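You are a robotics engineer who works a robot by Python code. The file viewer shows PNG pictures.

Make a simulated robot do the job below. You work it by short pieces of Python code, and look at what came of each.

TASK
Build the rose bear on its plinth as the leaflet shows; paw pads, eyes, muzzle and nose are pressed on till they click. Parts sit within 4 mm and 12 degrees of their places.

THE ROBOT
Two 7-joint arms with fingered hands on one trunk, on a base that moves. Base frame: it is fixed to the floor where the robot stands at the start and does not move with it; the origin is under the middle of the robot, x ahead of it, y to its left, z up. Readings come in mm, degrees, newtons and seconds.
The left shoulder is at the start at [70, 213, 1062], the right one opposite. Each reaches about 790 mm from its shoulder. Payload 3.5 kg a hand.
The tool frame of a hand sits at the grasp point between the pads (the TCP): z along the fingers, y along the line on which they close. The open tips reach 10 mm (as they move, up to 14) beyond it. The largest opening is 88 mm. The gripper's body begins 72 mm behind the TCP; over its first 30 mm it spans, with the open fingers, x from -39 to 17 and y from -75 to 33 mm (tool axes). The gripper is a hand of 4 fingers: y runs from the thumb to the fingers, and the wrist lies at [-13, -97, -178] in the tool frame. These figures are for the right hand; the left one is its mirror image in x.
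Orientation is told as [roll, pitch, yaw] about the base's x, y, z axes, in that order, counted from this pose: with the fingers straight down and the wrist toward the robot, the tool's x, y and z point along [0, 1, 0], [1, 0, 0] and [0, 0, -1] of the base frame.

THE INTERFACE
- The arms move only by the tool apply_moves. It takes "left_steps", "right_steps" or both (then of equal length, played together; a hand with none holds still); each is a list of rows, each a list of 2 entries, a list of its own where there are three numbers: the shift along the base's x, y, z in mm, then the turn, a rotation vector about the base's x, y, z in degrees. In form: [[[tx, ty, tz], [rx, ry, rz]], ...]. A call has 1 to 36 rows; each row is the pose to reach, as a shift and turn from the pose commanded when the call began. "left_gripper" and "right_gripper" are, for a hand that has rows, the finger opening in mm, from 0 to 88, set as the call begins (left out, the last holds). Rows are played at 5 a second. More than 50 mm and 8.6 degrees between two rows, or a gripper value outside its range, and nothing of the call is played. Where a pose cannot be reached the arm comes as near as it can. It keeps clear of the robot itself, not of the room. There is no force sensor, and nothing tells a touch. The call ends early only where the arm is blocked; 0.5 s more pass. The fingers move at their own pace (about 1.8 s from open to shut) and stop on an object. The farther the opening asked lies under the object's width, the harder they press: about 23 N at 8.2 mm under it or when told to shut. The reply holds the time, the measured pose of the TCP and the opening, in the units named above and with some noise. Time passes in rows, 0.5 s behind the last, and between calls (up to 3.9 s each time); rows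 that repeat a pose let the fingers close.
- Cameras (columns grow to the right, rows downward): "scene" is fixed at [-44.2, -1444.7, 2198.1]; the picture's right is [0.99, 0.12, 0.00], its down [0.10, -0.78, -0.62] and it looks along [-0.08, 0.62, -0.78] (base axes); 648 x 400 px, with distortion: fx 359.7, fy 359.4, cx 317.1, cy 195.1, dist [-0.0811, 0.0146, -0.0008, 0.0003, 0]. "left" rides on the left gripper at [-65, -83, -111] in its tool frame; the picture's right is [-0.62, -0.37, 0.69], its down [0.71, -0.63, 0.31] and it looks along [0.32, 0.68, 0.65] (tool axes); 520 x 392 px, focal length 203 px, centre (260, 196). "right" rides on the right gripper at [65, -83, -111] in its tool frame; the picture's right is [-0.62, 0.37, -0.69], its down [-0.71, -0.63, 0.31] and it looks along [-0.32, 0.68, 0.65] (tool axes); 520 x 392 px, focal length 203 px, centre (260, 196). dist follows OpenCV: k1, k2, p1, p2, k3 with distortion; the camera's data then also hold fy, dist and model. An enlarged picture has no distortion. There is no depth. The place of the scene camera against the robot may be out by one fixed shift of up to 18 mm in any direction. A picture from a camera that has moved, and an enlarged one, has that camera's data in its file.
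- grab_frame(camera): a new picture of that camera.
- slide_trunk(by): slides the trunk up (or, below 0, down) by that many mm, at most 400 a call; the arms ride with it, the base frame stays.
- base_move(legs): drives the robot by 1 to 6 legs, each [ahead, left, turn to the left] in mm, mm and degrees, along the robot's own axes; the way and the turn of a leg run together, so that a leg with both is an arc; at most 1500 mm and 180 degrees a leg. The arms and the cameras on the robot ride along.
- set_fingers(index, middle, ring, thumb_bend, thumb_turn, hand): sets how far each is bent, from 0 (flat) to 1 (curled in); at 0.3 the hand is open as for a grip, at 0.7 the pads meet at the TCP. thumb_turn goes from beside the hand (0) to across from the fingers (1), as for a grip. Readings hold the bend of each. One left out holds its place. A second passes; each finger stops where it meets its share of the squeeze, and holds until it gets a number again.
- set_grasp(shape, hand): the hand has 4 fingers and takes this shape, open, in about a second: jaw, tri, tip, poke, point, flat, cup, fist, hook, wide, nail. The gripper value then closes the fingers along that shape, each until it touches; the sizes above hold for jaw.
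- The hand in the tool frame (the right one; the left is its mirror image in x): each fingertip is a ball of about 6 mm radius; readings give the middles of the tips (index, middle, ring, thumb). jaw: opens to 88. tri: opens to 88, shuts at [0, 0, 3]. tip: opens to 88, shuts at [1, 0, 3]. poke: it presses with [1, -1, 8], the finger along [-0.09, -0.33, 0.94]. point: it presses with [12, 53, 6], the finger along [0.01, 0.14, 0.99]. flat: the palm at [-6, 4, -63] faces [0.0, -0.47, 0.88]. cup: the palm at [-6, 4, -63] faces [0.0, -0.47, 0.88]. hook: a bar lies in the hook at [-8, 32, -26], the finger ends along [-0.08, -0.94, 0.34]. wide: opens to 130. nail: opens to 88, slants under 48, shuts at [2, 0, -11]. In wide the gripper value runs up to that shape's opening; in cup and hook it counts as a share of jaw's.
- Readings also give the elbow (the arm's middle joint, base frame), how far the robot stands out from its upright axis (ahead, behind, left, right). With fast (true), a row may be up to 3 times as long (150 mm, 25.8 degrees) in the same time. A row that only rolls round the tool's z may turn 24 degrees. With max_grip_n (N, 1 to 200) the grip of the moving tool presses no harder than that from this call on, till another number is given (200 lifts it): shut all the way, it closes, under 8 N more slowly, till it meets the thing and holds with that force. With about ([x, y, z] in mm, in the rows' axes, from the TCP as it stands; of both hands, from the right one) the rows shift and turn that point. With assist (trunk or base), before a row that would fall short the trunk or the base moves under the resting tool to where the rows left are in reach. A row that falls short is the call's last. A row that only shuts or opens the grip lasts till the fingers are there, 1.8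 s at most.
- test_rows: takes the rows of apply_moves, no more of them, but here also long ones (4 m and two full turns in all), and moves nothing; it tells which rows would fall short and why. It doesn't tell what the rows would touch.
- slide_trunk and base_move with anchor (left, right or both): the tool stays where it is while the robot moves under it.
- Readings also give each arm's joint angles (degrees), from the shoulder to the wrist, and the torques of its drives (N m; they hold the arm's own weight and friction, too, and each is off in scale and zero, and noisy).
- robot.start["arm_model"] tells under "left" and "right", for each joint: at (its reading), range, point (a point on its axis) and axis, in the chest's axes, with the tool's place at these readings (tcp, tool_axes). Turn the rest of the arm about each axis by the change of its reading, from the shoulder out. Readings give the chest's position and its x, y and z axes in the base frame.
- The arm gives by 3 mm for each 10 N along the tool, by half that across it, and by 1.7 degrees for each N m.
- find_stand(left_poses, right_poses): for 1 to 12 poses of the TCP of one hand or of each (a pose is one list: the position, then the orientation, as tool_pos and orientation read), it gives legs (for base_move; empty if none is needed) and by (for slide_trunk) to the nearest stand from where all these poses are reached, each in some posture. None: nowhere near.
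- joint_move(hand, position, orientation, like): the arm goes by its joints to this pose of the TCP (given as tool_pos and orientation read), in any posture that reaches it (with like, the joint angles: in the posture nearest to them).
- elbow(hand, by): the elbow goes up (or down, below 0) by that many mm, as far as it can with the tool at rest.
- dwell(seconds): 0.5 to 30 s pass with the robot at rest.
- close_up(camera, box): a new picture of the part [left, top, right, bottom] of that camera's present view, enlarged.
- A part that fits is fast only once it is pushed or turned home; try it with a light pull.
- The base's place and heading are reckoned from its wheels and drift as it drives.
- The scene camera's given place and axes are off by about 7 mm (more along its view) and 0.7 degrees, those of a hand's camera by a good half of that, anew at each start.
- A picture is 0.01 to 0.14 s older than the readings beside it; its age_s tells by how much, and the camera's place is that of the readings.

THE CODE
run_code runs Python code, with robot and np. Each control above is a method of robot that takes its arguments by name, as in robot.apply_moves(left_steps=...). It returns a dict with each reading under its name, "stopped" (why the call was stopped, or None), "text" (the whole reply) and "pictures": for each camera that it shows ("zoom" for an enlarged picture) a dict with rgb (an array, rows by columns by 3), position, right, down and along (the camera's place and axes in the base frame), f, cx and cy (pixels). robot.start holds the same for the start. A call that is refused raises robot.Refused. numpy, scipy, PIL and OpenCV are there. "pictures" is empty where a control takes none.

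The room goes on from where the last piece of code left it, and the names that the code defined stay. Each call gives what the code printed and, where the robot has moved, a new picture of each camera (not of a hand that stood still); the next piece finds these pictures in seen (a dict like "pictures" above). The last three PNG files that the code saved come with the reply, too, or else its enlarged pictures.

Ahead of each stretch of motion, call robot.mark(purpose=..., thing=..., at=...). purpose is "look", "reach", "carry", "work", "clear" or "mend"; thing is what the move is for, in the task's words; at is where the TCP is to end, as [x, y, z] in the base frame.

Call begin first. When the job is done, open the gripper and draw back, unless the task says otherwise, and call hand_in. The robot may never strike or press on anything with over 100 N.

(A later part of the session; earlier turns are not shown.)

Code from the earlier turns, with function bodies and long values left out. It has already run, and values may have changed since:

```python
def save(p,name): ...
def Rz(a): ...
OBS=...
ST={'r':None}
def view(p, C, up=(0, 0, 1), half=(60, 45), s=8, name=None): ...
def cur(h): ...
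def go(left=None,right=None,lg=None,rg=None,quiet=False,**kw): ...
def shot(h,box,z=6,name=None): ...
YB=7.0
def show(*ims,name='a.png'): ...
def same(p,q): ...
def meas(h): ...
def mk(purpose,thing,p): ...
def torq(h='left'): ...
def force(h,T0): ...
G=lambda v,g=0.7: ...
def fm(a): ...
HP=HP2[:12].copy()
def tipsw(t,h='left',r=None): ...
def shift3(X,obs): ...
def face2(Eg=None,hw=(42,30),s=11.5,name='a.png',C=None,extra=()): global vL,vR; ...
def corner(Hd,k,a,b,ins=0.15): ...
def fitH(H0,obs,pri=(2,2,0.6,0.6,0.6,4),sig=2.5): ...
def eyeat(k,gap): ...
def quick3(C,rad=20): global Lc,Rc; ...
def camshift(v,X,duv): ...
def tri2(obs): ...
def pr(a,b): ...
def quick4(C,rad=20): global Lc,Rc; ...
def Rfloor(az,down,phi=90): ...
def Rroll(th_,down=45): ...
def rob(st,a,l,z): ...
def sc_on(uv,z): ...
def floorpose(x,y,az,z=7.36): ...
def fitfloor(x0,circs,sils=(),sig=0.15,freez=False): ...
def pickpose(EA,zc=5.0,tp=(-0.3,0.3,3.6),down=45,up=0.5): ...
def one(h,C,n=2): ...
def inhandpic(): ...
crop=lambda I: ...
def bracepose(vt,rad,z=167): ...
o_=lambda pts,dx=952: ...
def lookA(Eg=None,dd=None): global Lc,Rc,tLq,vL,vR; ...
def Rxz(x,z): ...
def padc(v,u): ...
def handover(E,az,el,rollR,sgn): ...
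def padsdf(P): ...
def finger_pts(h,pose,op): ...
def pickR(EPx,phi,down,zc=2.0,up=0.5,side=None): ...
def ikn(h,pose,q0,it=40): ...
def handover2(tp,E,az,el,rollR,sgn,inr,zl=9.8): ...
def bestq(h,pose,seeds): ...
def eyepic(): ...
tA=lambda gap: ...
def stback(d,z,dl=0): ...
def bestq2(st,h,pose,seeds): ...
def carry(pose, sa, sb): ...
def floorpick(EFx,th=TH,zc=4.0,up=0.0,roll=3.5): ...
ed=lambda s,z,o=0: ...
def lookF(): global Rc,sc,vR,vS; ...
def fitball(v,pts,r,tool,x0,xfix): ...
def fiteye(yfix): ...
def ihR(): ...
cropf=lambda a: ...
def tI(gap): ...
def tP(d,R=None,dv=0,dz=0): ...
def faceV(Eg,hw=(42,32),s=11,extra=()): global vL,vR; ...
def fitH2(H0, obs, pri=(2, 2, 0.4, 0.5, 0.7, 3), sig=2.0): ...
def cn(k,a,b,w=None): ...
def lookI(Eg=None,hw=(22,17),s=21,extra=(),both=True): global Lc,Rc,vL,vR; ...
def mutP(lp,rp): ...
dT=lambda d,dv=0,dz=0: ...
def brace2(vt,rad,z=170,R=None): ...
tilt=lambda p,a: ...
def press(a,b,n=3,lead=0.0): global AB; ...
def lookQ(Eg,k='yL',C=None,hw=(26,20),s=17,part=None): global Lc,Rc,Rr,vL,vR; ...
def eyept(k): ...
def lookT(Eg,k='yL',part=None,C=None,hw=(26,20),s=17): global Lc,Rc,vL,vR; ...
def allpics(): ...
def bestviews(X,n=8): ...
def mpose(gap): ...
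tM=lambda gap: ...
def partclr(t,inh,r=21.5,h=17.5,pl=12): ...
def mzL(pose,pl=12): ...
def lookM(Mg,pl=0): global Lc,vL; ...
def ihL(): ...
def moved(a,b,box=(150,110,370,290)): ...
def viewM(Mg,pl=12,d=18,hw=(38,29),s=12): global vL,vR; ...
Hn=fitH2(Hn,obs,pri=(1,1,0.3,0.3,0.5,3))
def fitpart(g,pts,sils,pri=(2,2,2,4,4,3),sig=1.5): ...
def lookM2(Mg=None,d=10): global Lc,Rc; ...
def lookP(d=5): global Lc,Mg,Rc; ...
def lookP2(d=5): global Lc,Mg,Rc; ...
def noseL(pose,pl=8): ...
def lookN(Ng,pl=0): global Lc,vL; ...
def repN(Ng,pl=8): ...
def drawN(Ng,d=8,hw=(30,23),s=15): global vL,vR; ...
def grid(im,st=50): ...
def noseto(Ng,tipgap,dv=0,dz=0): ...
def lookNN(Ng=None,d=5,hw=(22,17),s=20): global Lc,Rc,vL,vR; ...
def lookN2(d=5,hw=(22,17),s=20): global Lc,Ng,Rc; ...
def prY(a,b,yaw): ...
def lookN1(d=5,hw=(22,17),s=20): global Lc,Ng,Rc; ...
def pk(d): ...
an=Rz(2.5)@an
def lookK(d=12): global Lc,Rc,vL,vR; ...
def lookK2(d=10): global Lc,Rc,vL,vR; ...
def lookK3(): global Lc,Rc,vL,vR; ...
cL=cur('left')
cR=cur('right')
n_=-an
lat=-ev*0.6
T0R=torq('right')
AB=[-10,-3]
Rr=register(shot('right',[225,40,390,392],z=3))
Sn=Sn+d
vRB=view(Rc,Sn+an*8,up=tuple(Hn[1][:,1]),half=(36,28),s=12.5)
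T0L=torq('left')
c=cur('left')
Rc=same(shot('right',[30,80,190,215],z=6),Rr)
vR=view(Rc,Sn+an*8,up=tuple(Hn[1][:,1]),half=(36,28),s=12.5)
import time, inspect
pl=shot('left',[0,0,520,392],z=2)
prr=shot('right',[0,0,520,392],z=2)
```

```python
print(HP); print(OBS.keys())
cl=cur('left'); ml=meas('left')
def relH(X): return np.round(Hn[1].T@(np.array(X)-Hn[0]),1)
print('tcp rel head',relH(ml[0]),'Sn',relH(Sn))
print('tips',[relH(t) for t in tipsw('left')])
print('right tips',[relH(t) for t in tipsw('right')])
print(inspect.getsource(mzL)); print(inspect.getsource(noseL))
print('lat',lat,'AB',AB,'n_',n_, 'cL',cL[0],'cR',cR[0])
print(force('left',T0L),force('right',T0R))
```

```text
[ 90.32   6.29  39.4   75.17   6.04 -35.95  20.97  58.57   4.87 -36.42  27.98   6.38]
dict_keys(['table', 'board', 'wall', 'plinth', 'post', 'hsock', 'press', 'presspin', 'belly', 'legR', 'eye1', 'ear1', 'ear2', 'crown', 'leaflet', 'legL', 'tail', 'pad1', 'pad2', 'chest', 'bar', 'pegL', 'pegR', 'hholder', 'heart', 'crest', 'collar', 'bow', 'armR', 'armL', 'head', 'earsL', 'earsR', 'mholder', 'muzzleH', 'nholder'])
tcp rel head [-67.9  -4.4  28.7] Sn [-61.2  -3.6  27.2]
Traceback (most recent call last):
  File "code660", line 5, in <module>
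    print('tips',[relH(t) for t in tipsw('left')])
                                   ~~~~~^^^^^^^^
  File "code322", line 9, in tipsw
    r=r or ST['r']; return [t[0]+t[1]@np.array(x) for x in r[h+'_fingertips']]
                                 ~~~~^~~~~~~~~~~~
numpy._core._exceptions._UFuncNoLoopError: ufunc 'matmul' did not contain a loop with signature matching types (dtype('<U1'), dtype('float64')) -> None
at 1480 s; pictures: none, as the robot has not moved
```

```python
def tw(h): 
    m=meas(h); return [m[0]+m[1]@np.array(x) for x in ST['r'][h+'_fingertips']]
print('tips',[relH(t) for t in tw('left')])
print('right tips',[relH(t) for t in tw('right')])
print('lat',lat,'AB',AB,'n_',n_, 'cL',cL[0],'cR',cR[0])
print(force('left',T0L),force('right',T0R))
```

```text
tips [array([-64. , -15.8,  21.2]), array([-64.2, -15.1,  35.6]), array([-124.2,   -3.3,   49.8]), array([-65.7,  10.4,  28.4])]
right tips [array([64.3,  7.7, 45. ]), array([ 31.9, -33.2,  86.6]), array([ 39.8, -42.7,  97.9]), array([  6.1, -72.3,  45.3])]
lat [ 0.03 -0.6   0.  ] AB [-10, -3] n_ [-0.99 -0.12 -0.  ] cL [ 568.   -692.11  945.9 ] cR [ 683.27 -718.39  964.12]
[ 3.  -2.9 -2.9] [ 3.  -0.1 -2.7]
at 1480 s; pictures: none, as the robot has not moved
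```

```python
c0=cur('left'); evn=np.cross([0,0,1],an)
pg=(c0[0]+an*13.8+evn*1.4+np.array([0,0,0.3]),c0[1])
mk('reach','muzzle',pg[0])
sh1=lambda d,v=1.4:(c0[0]+an*d+evn*v+np.array([0,0,0.3]),c0[1])
go(left=[sh1(-0.3,0),sh1(-0.3,0.2),sh1(1,0.6),sh1(4,1.0),sh1(8),sh1(11.5),sh1(13.8)],lg=44,max_grip_n=18)
print(ST['r']['left_opening'],ST['r']['left_fingertips'])
lookK3()
```

```text
t 1483.2 left [ 593.12 -690.87  943.5 ] [90.3, -0.4, -85.8] err [-1.14 -0.02 -0.57] [0.1  0.03 0.06] open 44.1 q [99, -1, 40, 97, -16, 86, -145] chest 1143.4
44.1 [[-7.3, 28.0, 2.6], [6.6, 28.4, 2.8], [20.8, -6.0, -45.8], [0.2, -29.9, 2.5]]
at 1483 s; pictures: scene, left, a.png
```

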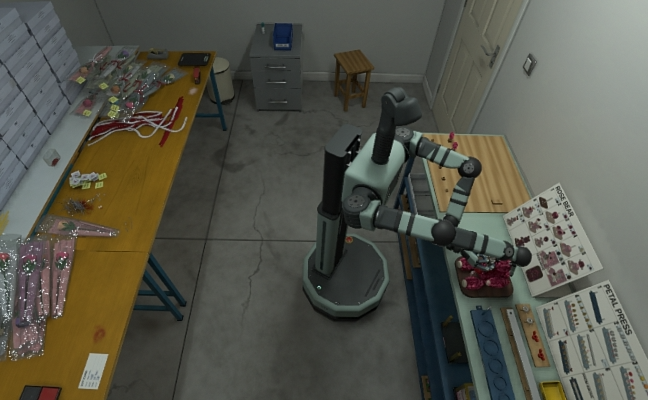

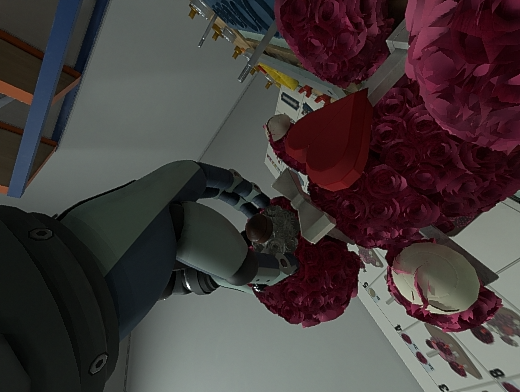

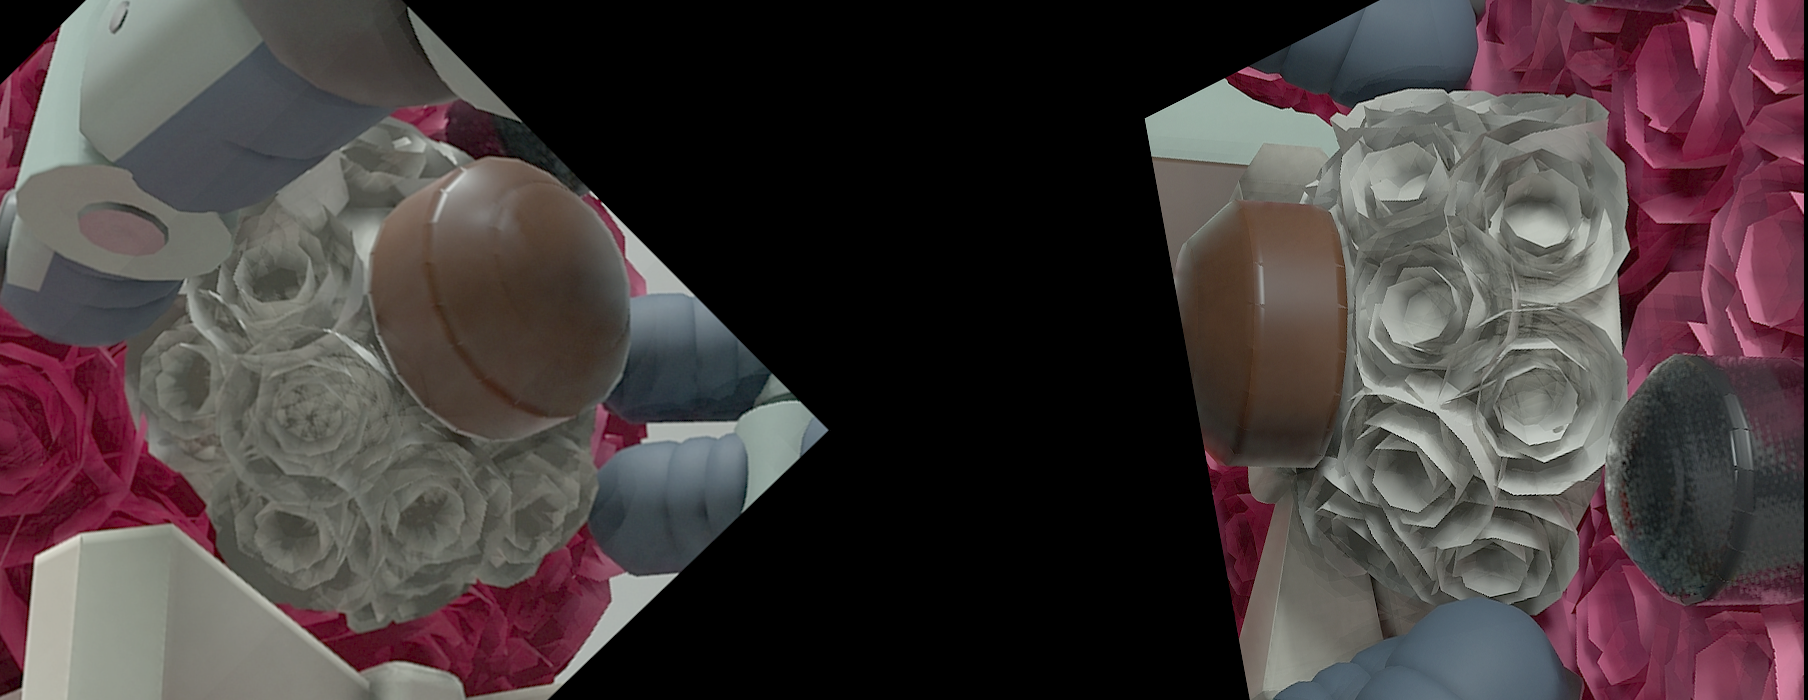

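```python
T0Lfree=torq('left')
go(left=[cur('left')],lg=0,max_grip_n=18)
print(ST['r']['left_opening'],ST['r']['left_fingertips'],force('left',T0Lfree))
lookK3()
```

```text
t 1484.3 left [ 592.92 -690.87  943.7 ] [90.3, -0.5, -85.8] err [-1.34 -0.02 -0.37] [0.   0.02 0.05] open 32.7 q [99, -1, 40, 97, -16, 86, -145] chest 1143.4
32.7 [[-7.1, 22.8, 4.0], [7.2, 22.6, 3.1], [20.9, -5.5, -48.1], [-0.5, -23.0, 2.2]] [-0.4 -0.3 -1. ]
at 1484 s; pictures: scene, left, a.png
```

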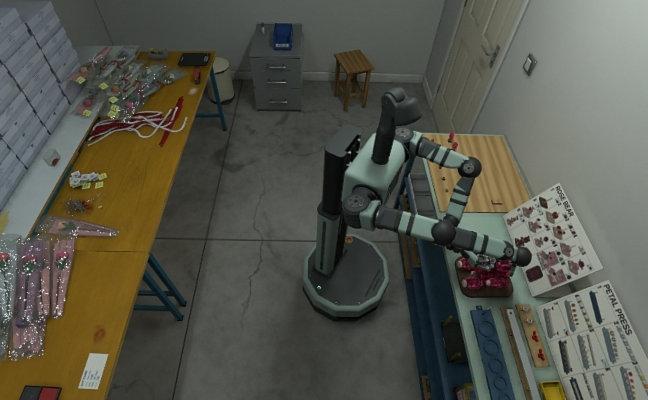

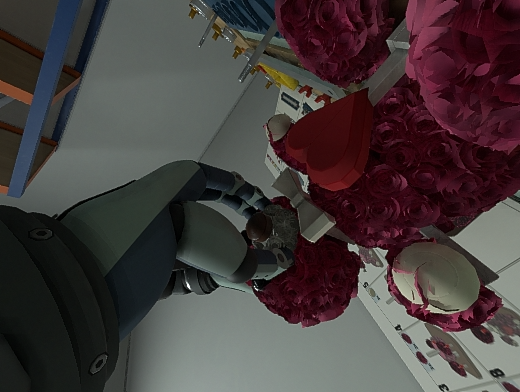

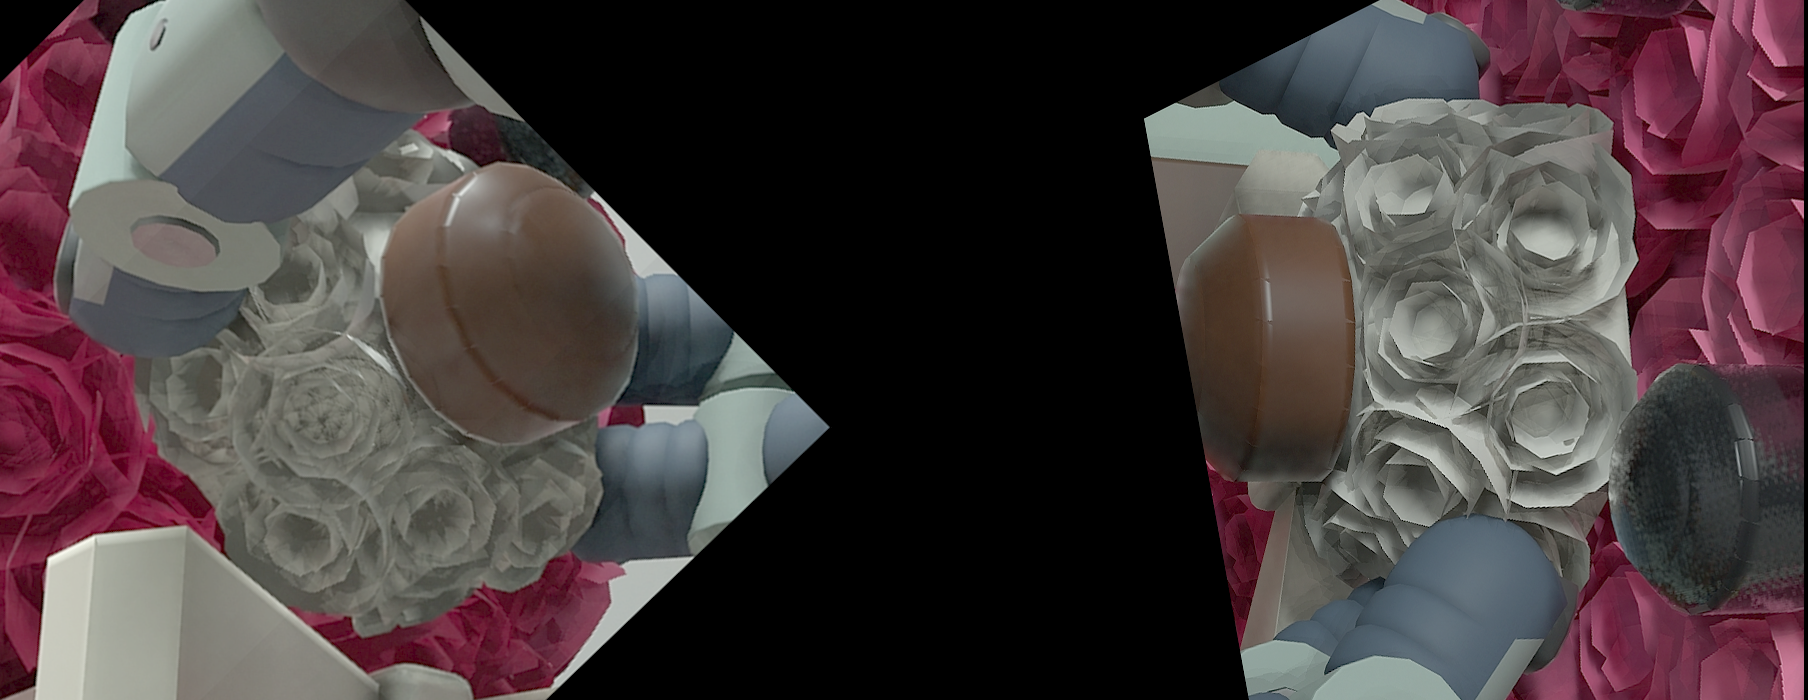

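```python
cL=cur('left'); cR=cur('right'); n_=-an; lat=np.zeros(3); T0L=torq('left'); T0R=torq('right'); AB=[0,0]
mk('work','muzzle',cL[0]+an*3)
sched=[(0,3),(0,6.5),(0,9.5),(0.4,12),(1.4,14.3),(3.3,17.1),(5.6,20)]
ps=[pr(a,b) for a,b in sched]
go(left=[p[0] for p in ps],right=[p[1] for p in ps],quiet=True); AB=list(sched[-1])
print(ST['r']['stopped'],'FL',force('left',T0L),'FR',force('right',T0R),ST['r']['left_opening'],ST['r']['left_fingertips'],ST['r']['right_fingertips'][0])
print('L moved',Rz(-YB)@(meas('left')[0]-cL[0]),'R moved',Rz(-YB)@(meas('right')[0]-cR[0]))
lookK3()
```

```text
None FL [12.9 -3.1 -2.6] FR [-6.7  2.1 -7.2] 30.8 [[-8.1, 21.5, 2.8], [7.8, 21.3, 3.7], [20.9, -2.9, -54.3], [0.0, -24.5, 2.0]] [-1.7, 51.5, 1.3]
L moved [-1.65 -0.07 -0.57] R moved [-18.11  -0.33   2.17]
at 1486 s; pictures: scene, right, a.png
```

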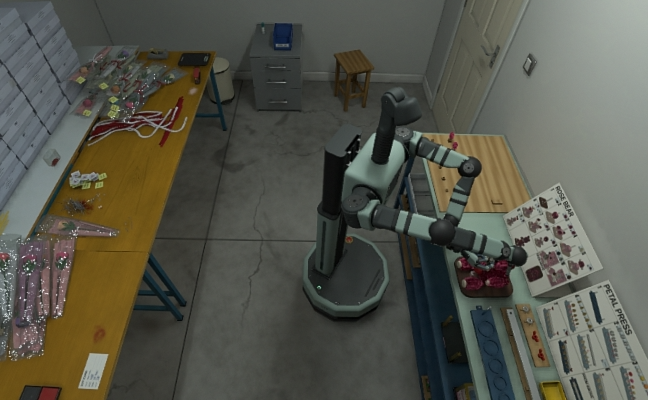

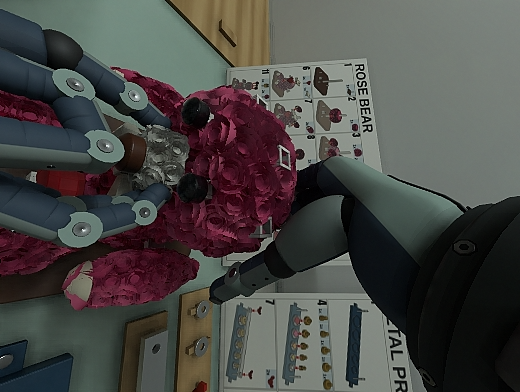

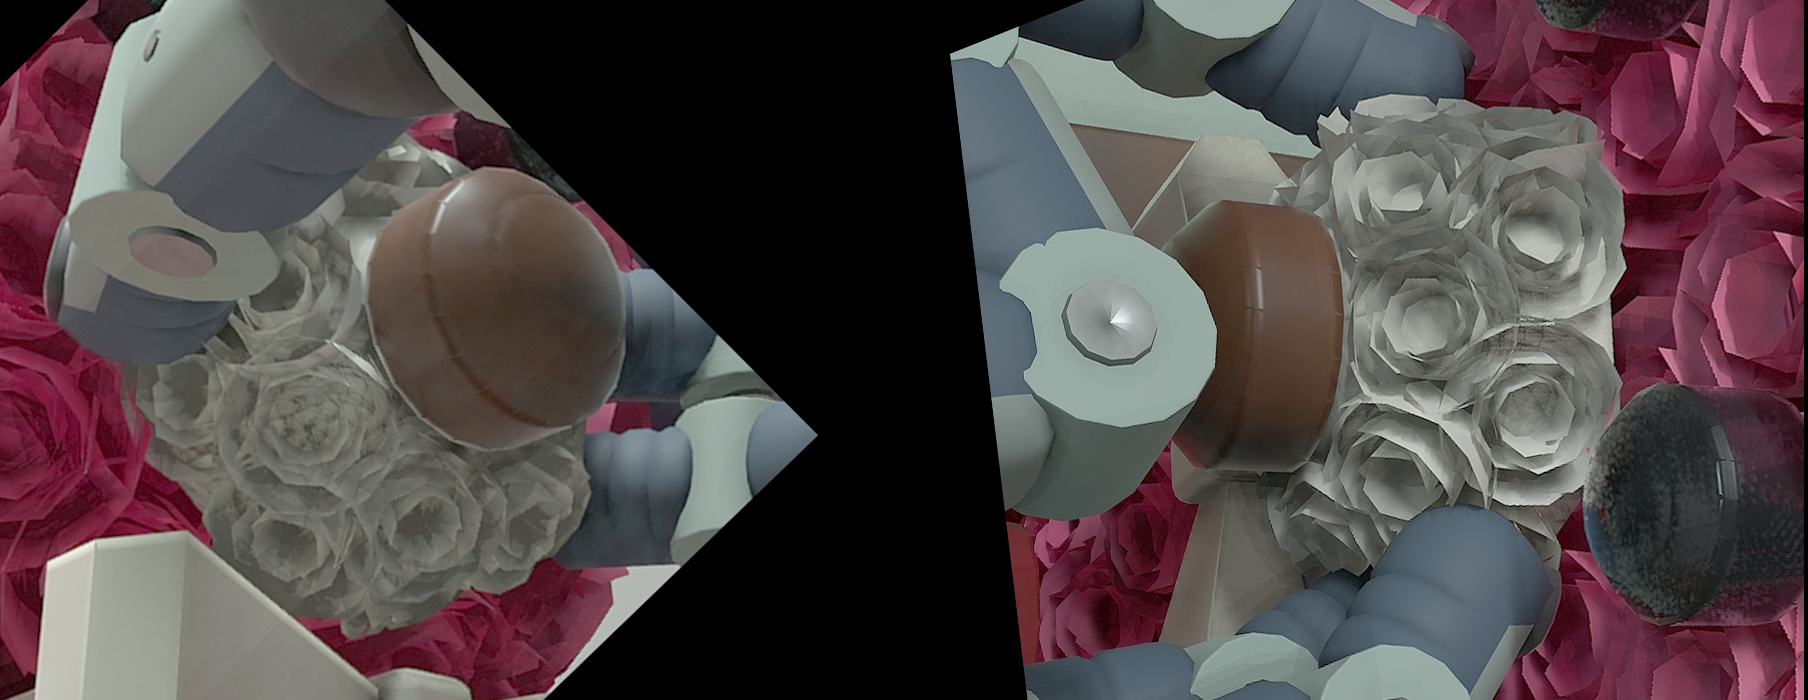

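```python
press(12.6,27.6,n=3)
print('L moved',Rz(-YB)@(meas('left')[0]-cL[0]),'R moved',Rz(-YB)@(meas('right')[0]-cR[0]),ST['r']['left_opening'],ST['r']['left_fingertips'])
lookK3()
```

```text
None FL [22.4 -5.  -4. ] FR [-13.3   4.2 -10.3] [-7.7, 20.8, 2.6] [-1.8, 54.2, 0.2]
L moved [-0.21 -0.89 -0.77] R moved [-23.41  -2.74   5.67] 30.9 [[-7.7, 20.8, 2.6], [8.1, 19.8, 1.8], [20.9, -2.9, -54.3], [0.4, -25.4, 1.9]]
at 1487 s; pictures: scene, right, a.png
```

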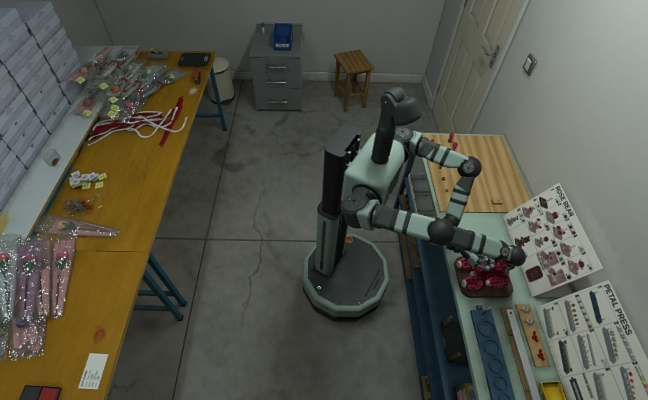

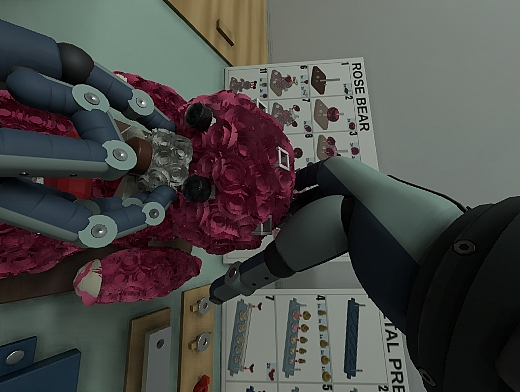

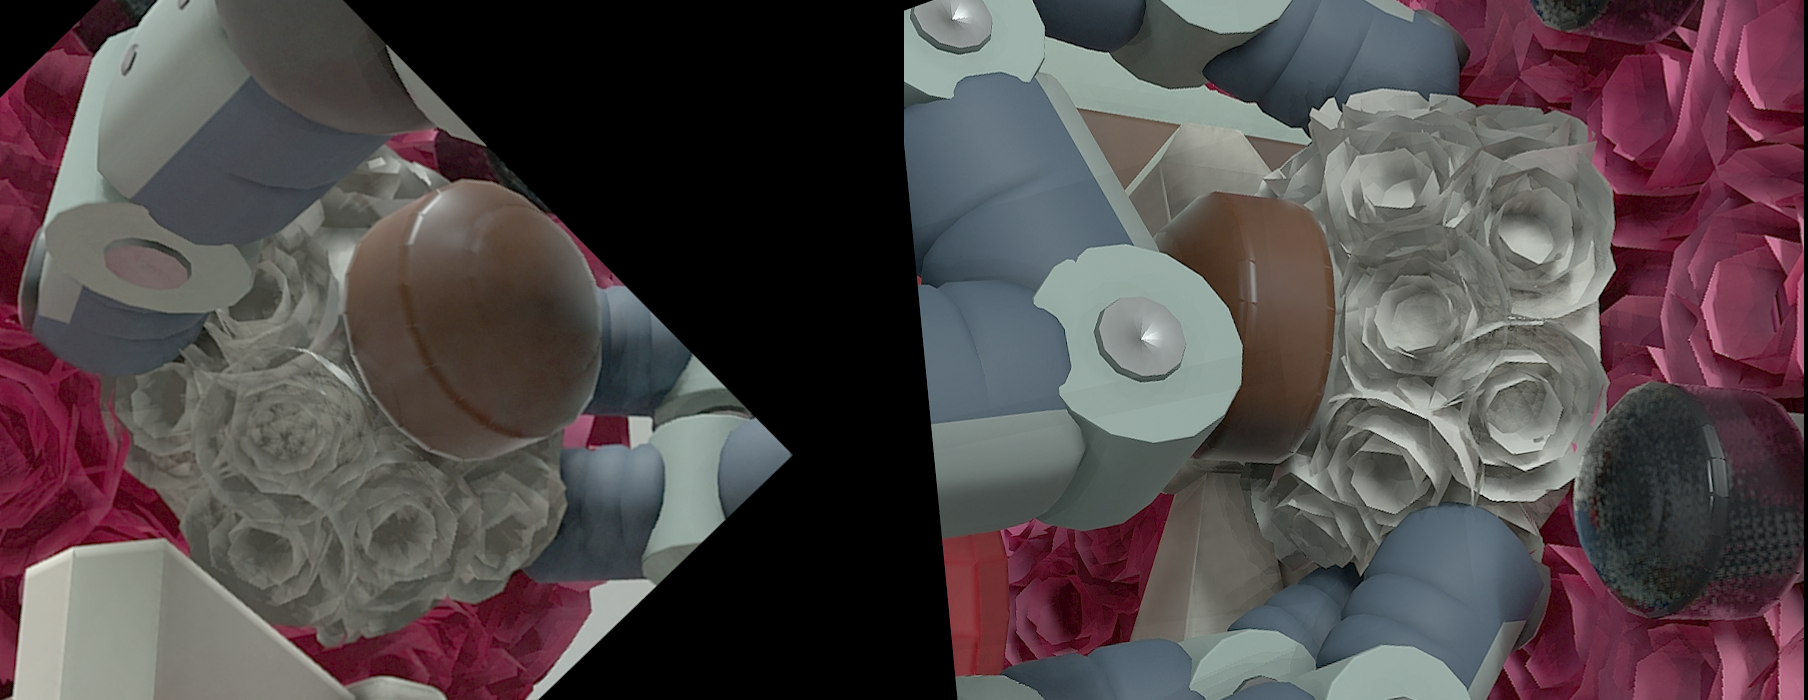

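```python
press(16.0,31.0,n=2)
print('L moved',Rz(-YB)@(meas('left')[0]-cL[0]),'R moved',Rz(-YB)@(meas('right')[0]-cR[0]),ST['r']['left_opening'],ST['r']['left_fingertips'])
Rc_peak=shot('right',[80,95,230,230],z=6)
rel_=[(12.6,27.4),(9.2,23.2),(5.8,18.4),(3.0,13.6),(1.6,9.5),(1.0,5.5),(0.8,2),(0.8,0)]
ps=[pr(a,b) for a,b in rel_]
go(left=[p[0] for p in ps],right=[p[1] for p in ps],quiet=True); AB=list(rel_[-1])
print(ST['r']['stopped'],'FL',force('left',T0L),'FR',force('right',T0R),ST['r']['left_opening'],ST['r']['left_fingertips'],ST['r']['right_fingertips'][0])
print('L moved',Rz(-YB)@(meas('left')[0]-cL[0]),'R moved',Rz(-YB)@(meas('right')[0]-cR[0]))
lookK3()
```

```text
None FL [30.3 -6.4 -4.6] FR [-18.9   5.  -10.9] [-7.7, 20.8, 2.6] [-1.7, 52.1, 0.7]
L moved [ 0.   -2.1  -0.47] R moved [-24.61  -2.65   7.37] 31.2 [[-7.7, 20.8, 2.6], [9.3, 20.0, 2.5], [20.9, -2.9, -54.3], [0.6, -25.8, 2.3]]
None FL [ 2.6 -1.4 -2. ] FR [ 0.9  0.3 -1. ] 29.8 [[-8.2, 21.1, 3.6], [7.5, 20.7, 2.8], [20.9, -2.9, -54.3], [0.9, -23.7, 2.1]] [1.2, 49.2, 2.3]
L moved [-2.11 -0.94 -0.17] R moved [-2.59  0.7   1.07]
at 1491 s; pictures: scene, right, a.png
```

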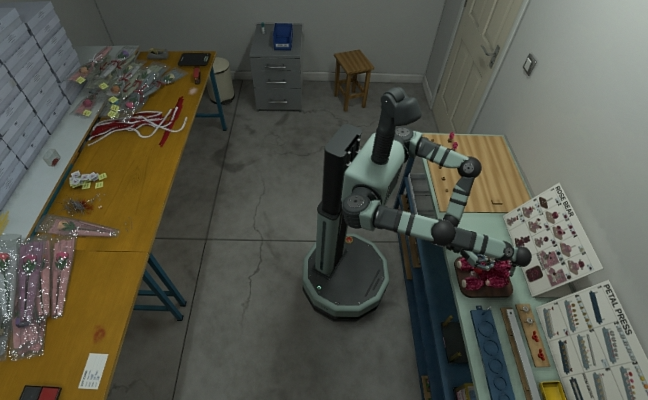

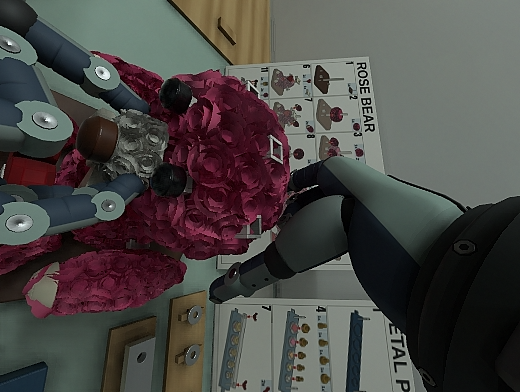

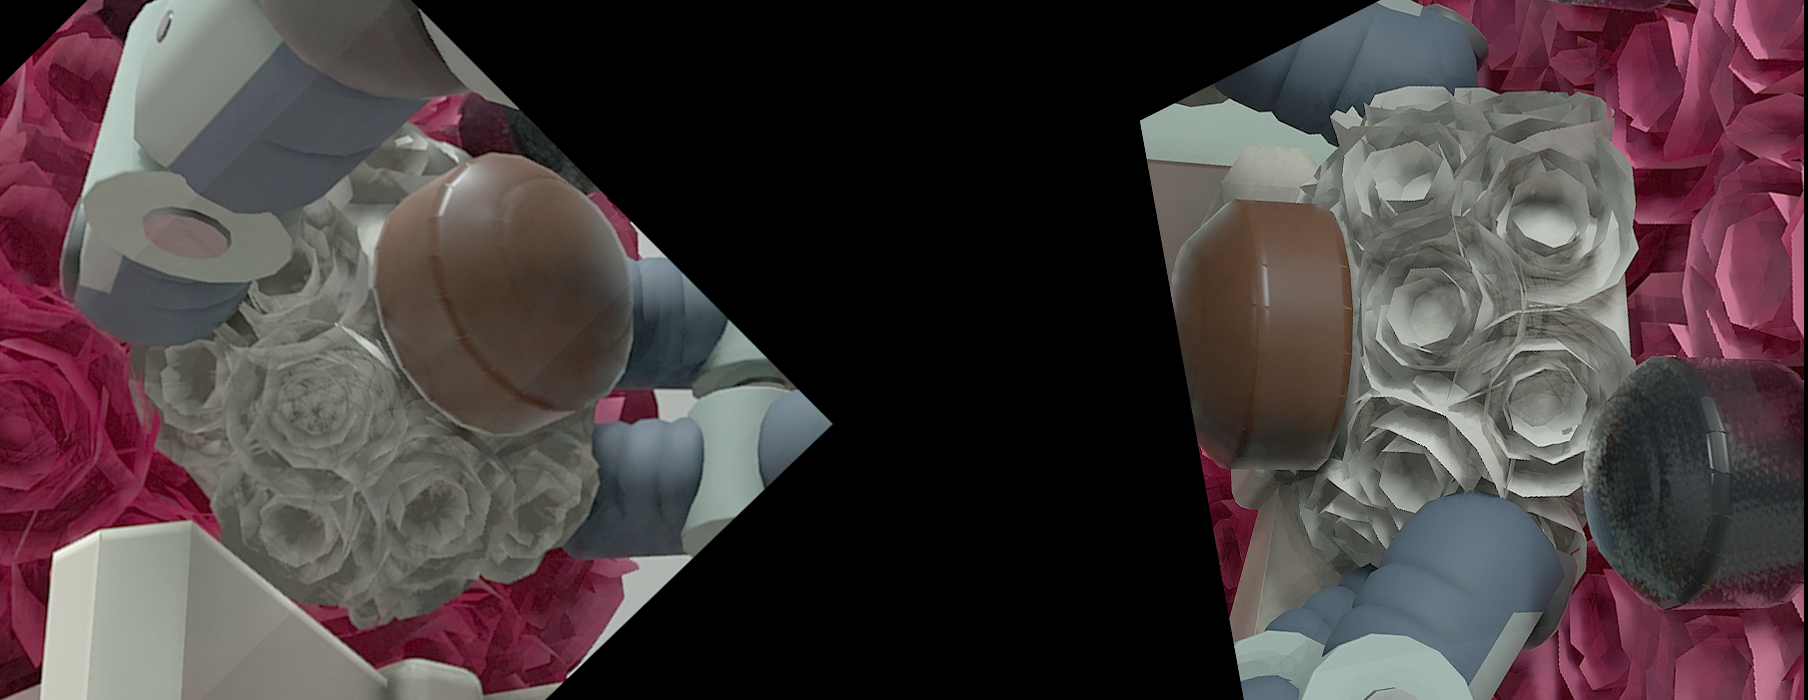

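```python
Rbefore=shot('right',[80,95,230,230],z=6)
c0=cur('left')
mk('work','muzzle',c0[0]-an*9)
go(left=[(c0[0]-an*d+evn*(-0.5)*min(1,d/3),c0[1]) for d in (0.8,2,3.5,5,6.5,8,9)],lg=0,max_grip_n=4)
print('FL',force('left',T0L),ST['r']['left_opening'],ST['r']['left_fingertips'])
print('L moved',Rz(-YB)@(meas('left')[0]-cL[0]))
lookK3()
```

```text
t 1493.6 left [ 584.76 -693.21  944.4 ] [90.2, -0.4, -86.0] err [-1.41 -0.91  0.35] [ 0.09  0.13 -0.15] open 27.3 q [98, -1, 41, 98, -15, 88, -145] chest 1144.3
FL [ 3.2 -0.2 -0. ] 27.3 [[-6.9, 17.6, 2.6], [8.1, 18.3, 3.2], [21.4, -5.0, -52.7], [0.2, -20.0, 2.5]]
L moved [-9.68 -1.47  0.33]
at 1494 s; pictures: scene, left, a.png
```

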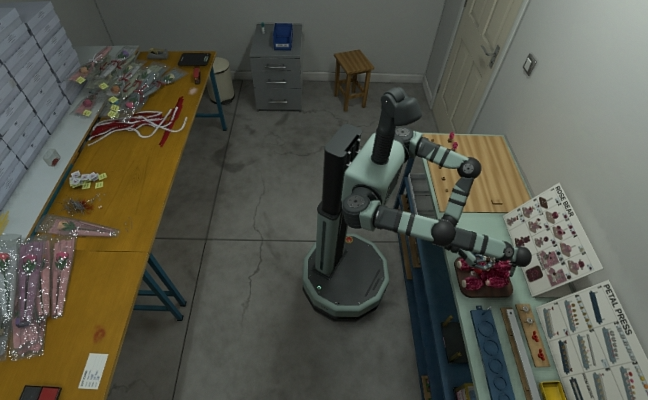

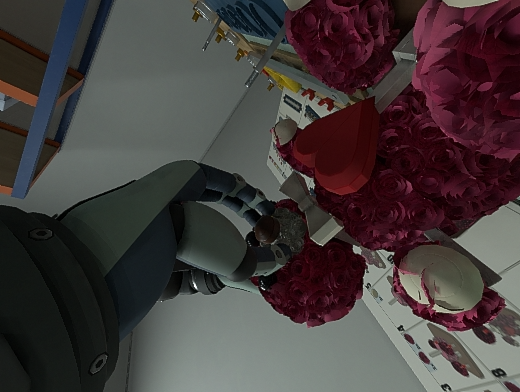

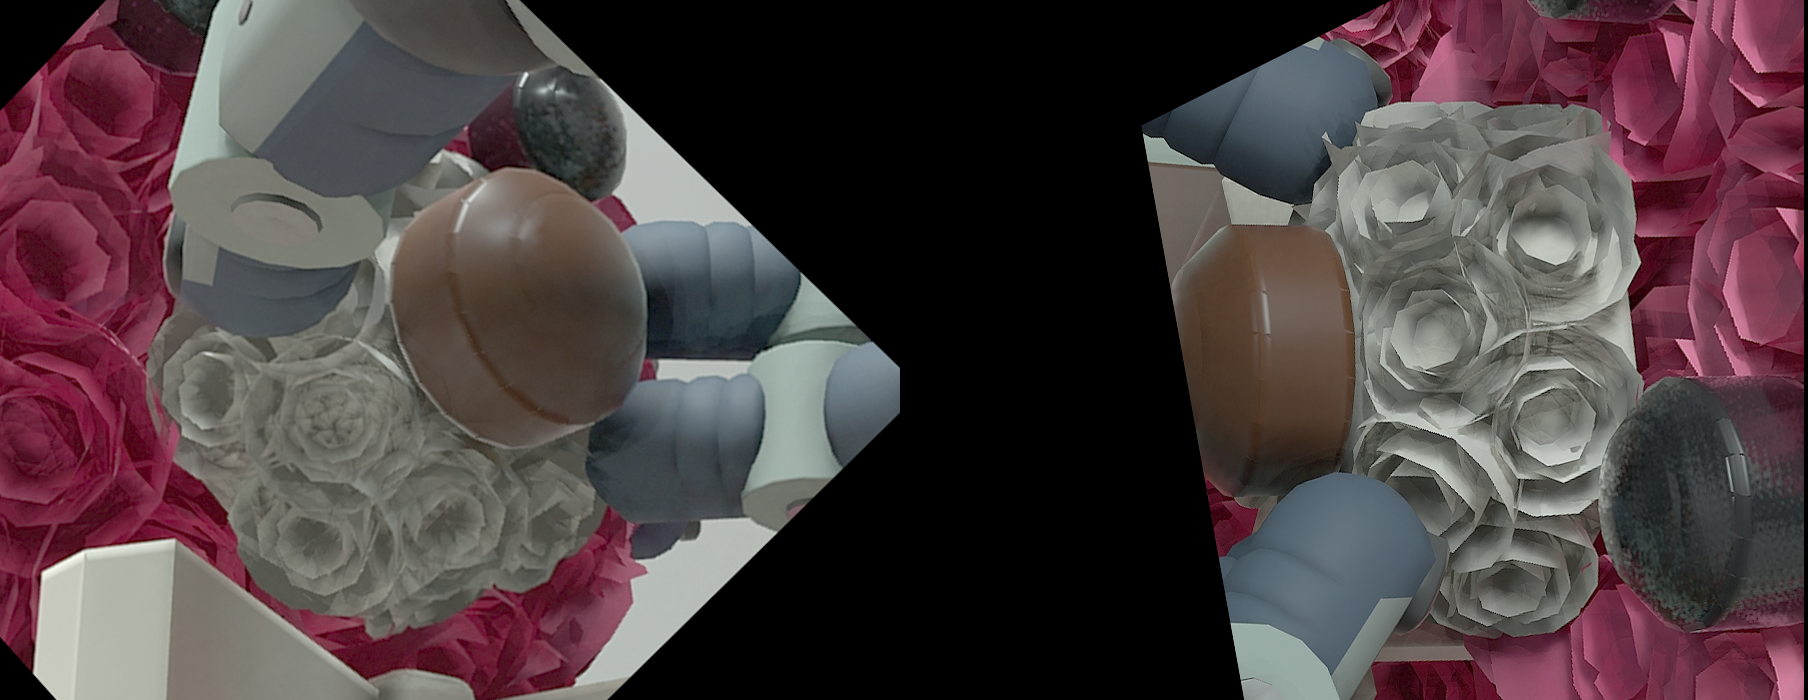

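```python
c0=cur('left')
mk('work','muzzle',c0[0]-an*5.2)
go(left=[(c0[0]-an*d+evn*0.5*min(1,d/4),c0[1]) for d in (1.5,3,4.4,5.2)],lg=0,max_grip_n=4)
print('FL',force('left',T0L),ST['r']['left_opening'],ST['r']['left_fingertips'])
print('L moved',Rz(-YB)@(meas('left')[0]-cL[0]))
lookK3()
```

```text
t 1495.3 left [ 581.44 -691.97  944.1 ] [90.4, -0.5, -85.9] err [0.49 0.45 0.05] [ 0.01 -0.08 -0.04] open 23.6 q [98, -1, 41, 99, -14, 88, -145] chest 1143.4
FL [ 0.5 -1.4 -1.3] 23.6 [[-7.4, 14.9, 3.0], [7.8, 16.4, 2.1], [21.4, -5.0, -52.7], [1.4, -16.0, 1.7]]
L moved [-12.87   0.07   0.03]
at 1495 s; pictures: scene, left, a.png
```

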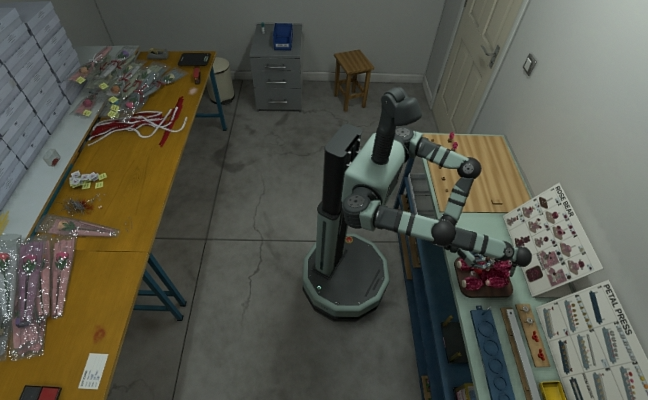

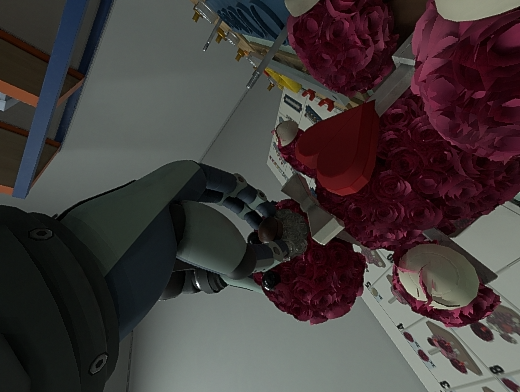

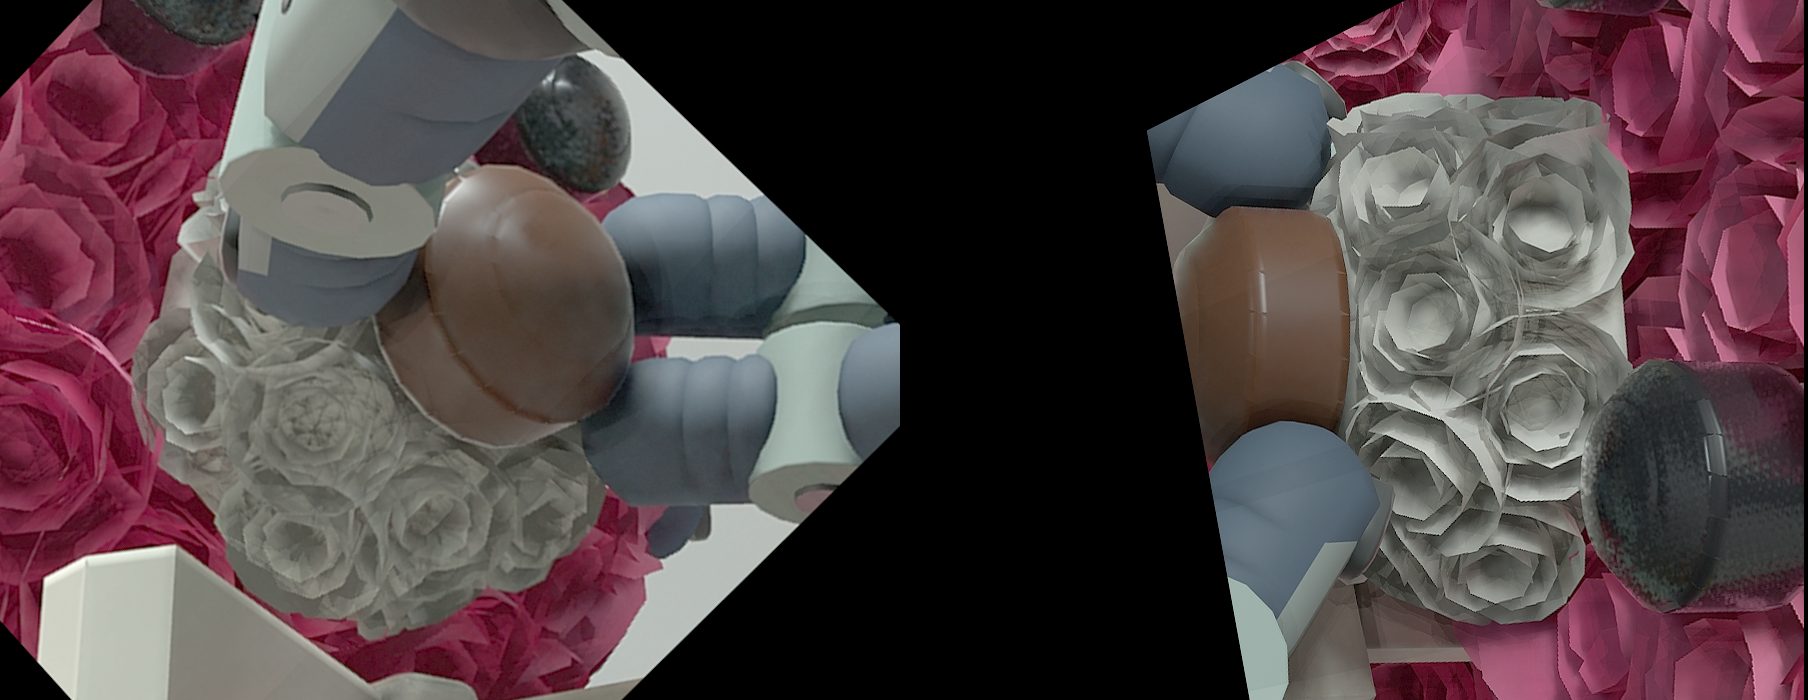

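```python
c0=cur('left')
go(left=[(c0[0]-an*d-evn*0.3,c0[1]) for d in (1.0,1.7,1.7,1.7)],lg=0,max_grip_n=4)
print('FL',force('left',T0L),ST['r']['left_opening'],ST['r']['left_fingertips'])
print('L moved',Rz(-YB)@(meas('left')[0]-cL[0]))
lookK3(); Rbefore=Rc; vRb=vR
```

```text
t 1496.5 left [ 579.26 -692.81  944.1 ] [90.2, -0.5, -85.9] err [-0.05  0.11  0.05] [-0.    0.12 -0.05] open 18.1 q [98, -1, 41, 99, -14, 89, -145] chest 1143.4
FL [0.2 0.2 0.5] 18.1 [[-6.6, 14.9, 3.8], [8.1, 15.4, 2.8], [21.4, -5.0, -52.7], [-0.1, -14.7, 2.6]]
L moved [-15.12  -0.56   0.03]
at 1497 s; pictures: scene, left, a.png
```

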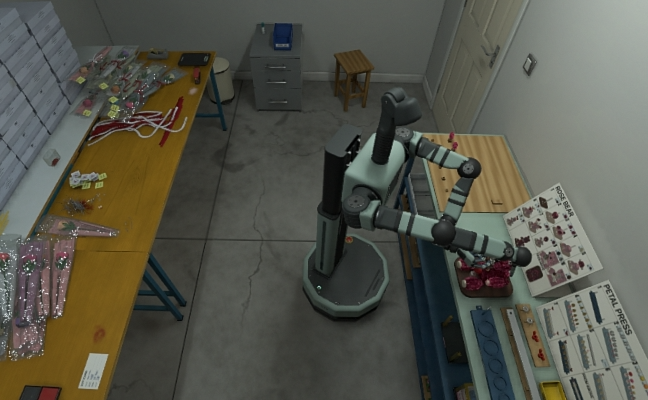

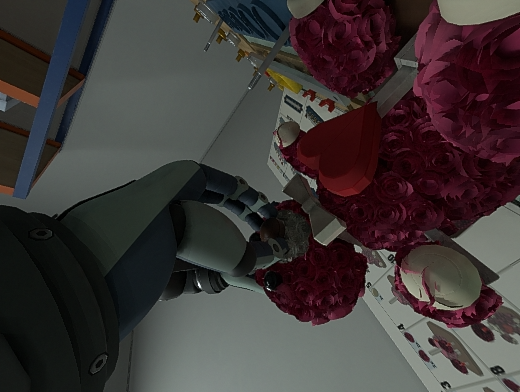

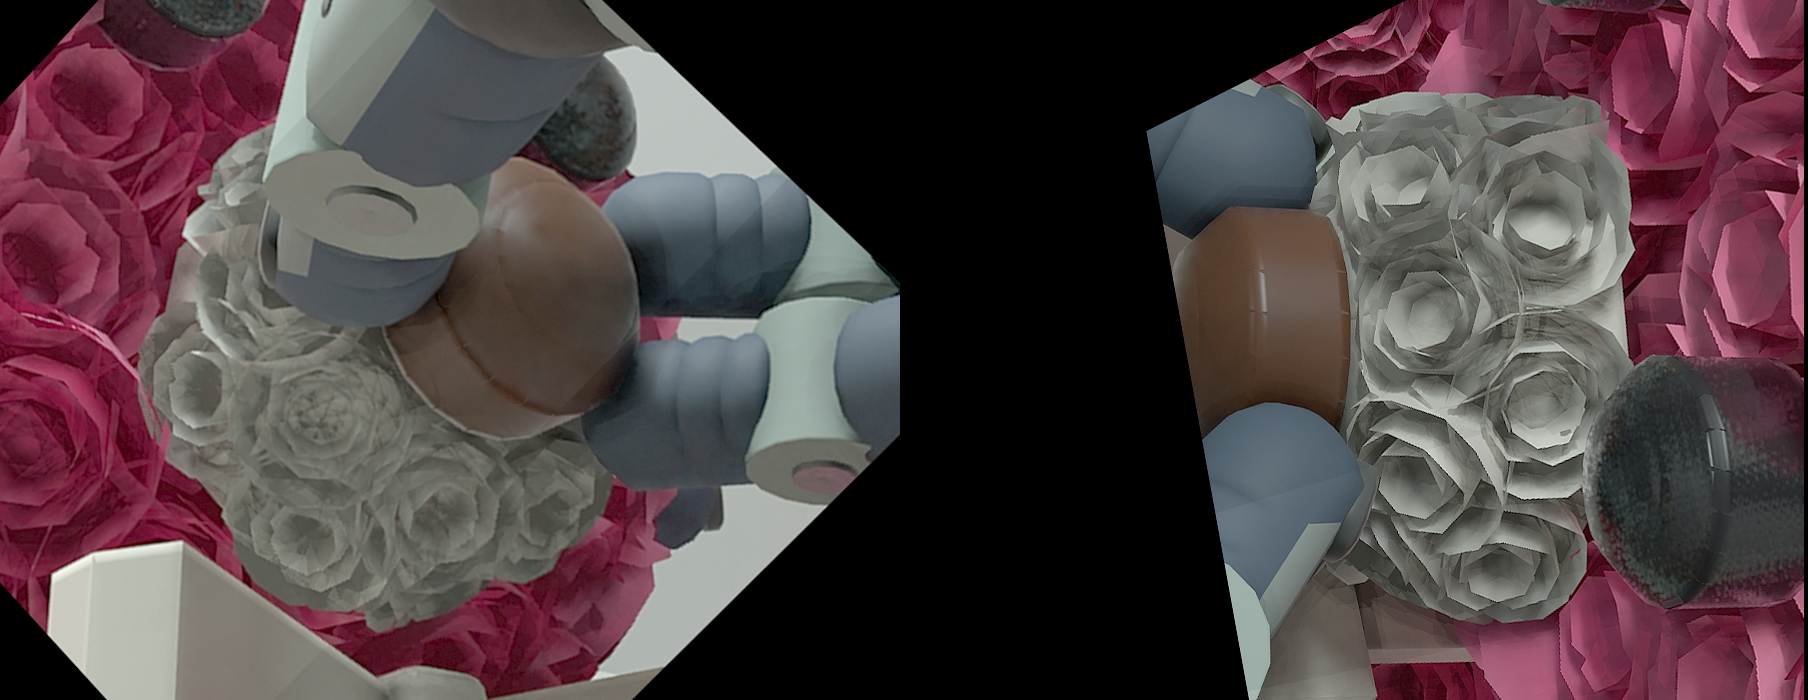

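```python
c0=cur('left')
go(left=[(c0[0]-an*d,c0[1]) for d in (1.0,2.2,3.5)])
print('FL',force('left',T0L),ST['r']['left_opening'],ST['r']['left_fingertips'])
print('L moved',Rz(-YB)@(meas('left')[0]-cL[0]))
lookK3()
```

```text
t 1497.4 left [ 576.95 -692.25  944.3 ] [90.2, -0.6, -85.9] err [1.12 1.08 0.26] [-0.1   0.11 -0.05] open 15.4 q [98, -2, 42, 99, -14, 89, -145] chest 1143.7
FL [-2.   0.4  0.7] 15.4 [[-8.6, 13.9, 4.0], [7.8, 14.1, 3.2], [21.1, -5.0, -51.3], [0.8, -14.8, 2.8]]
L moved [-17.37   0.21   0.23]
at 1497 s; pictures: scene, a.png
```

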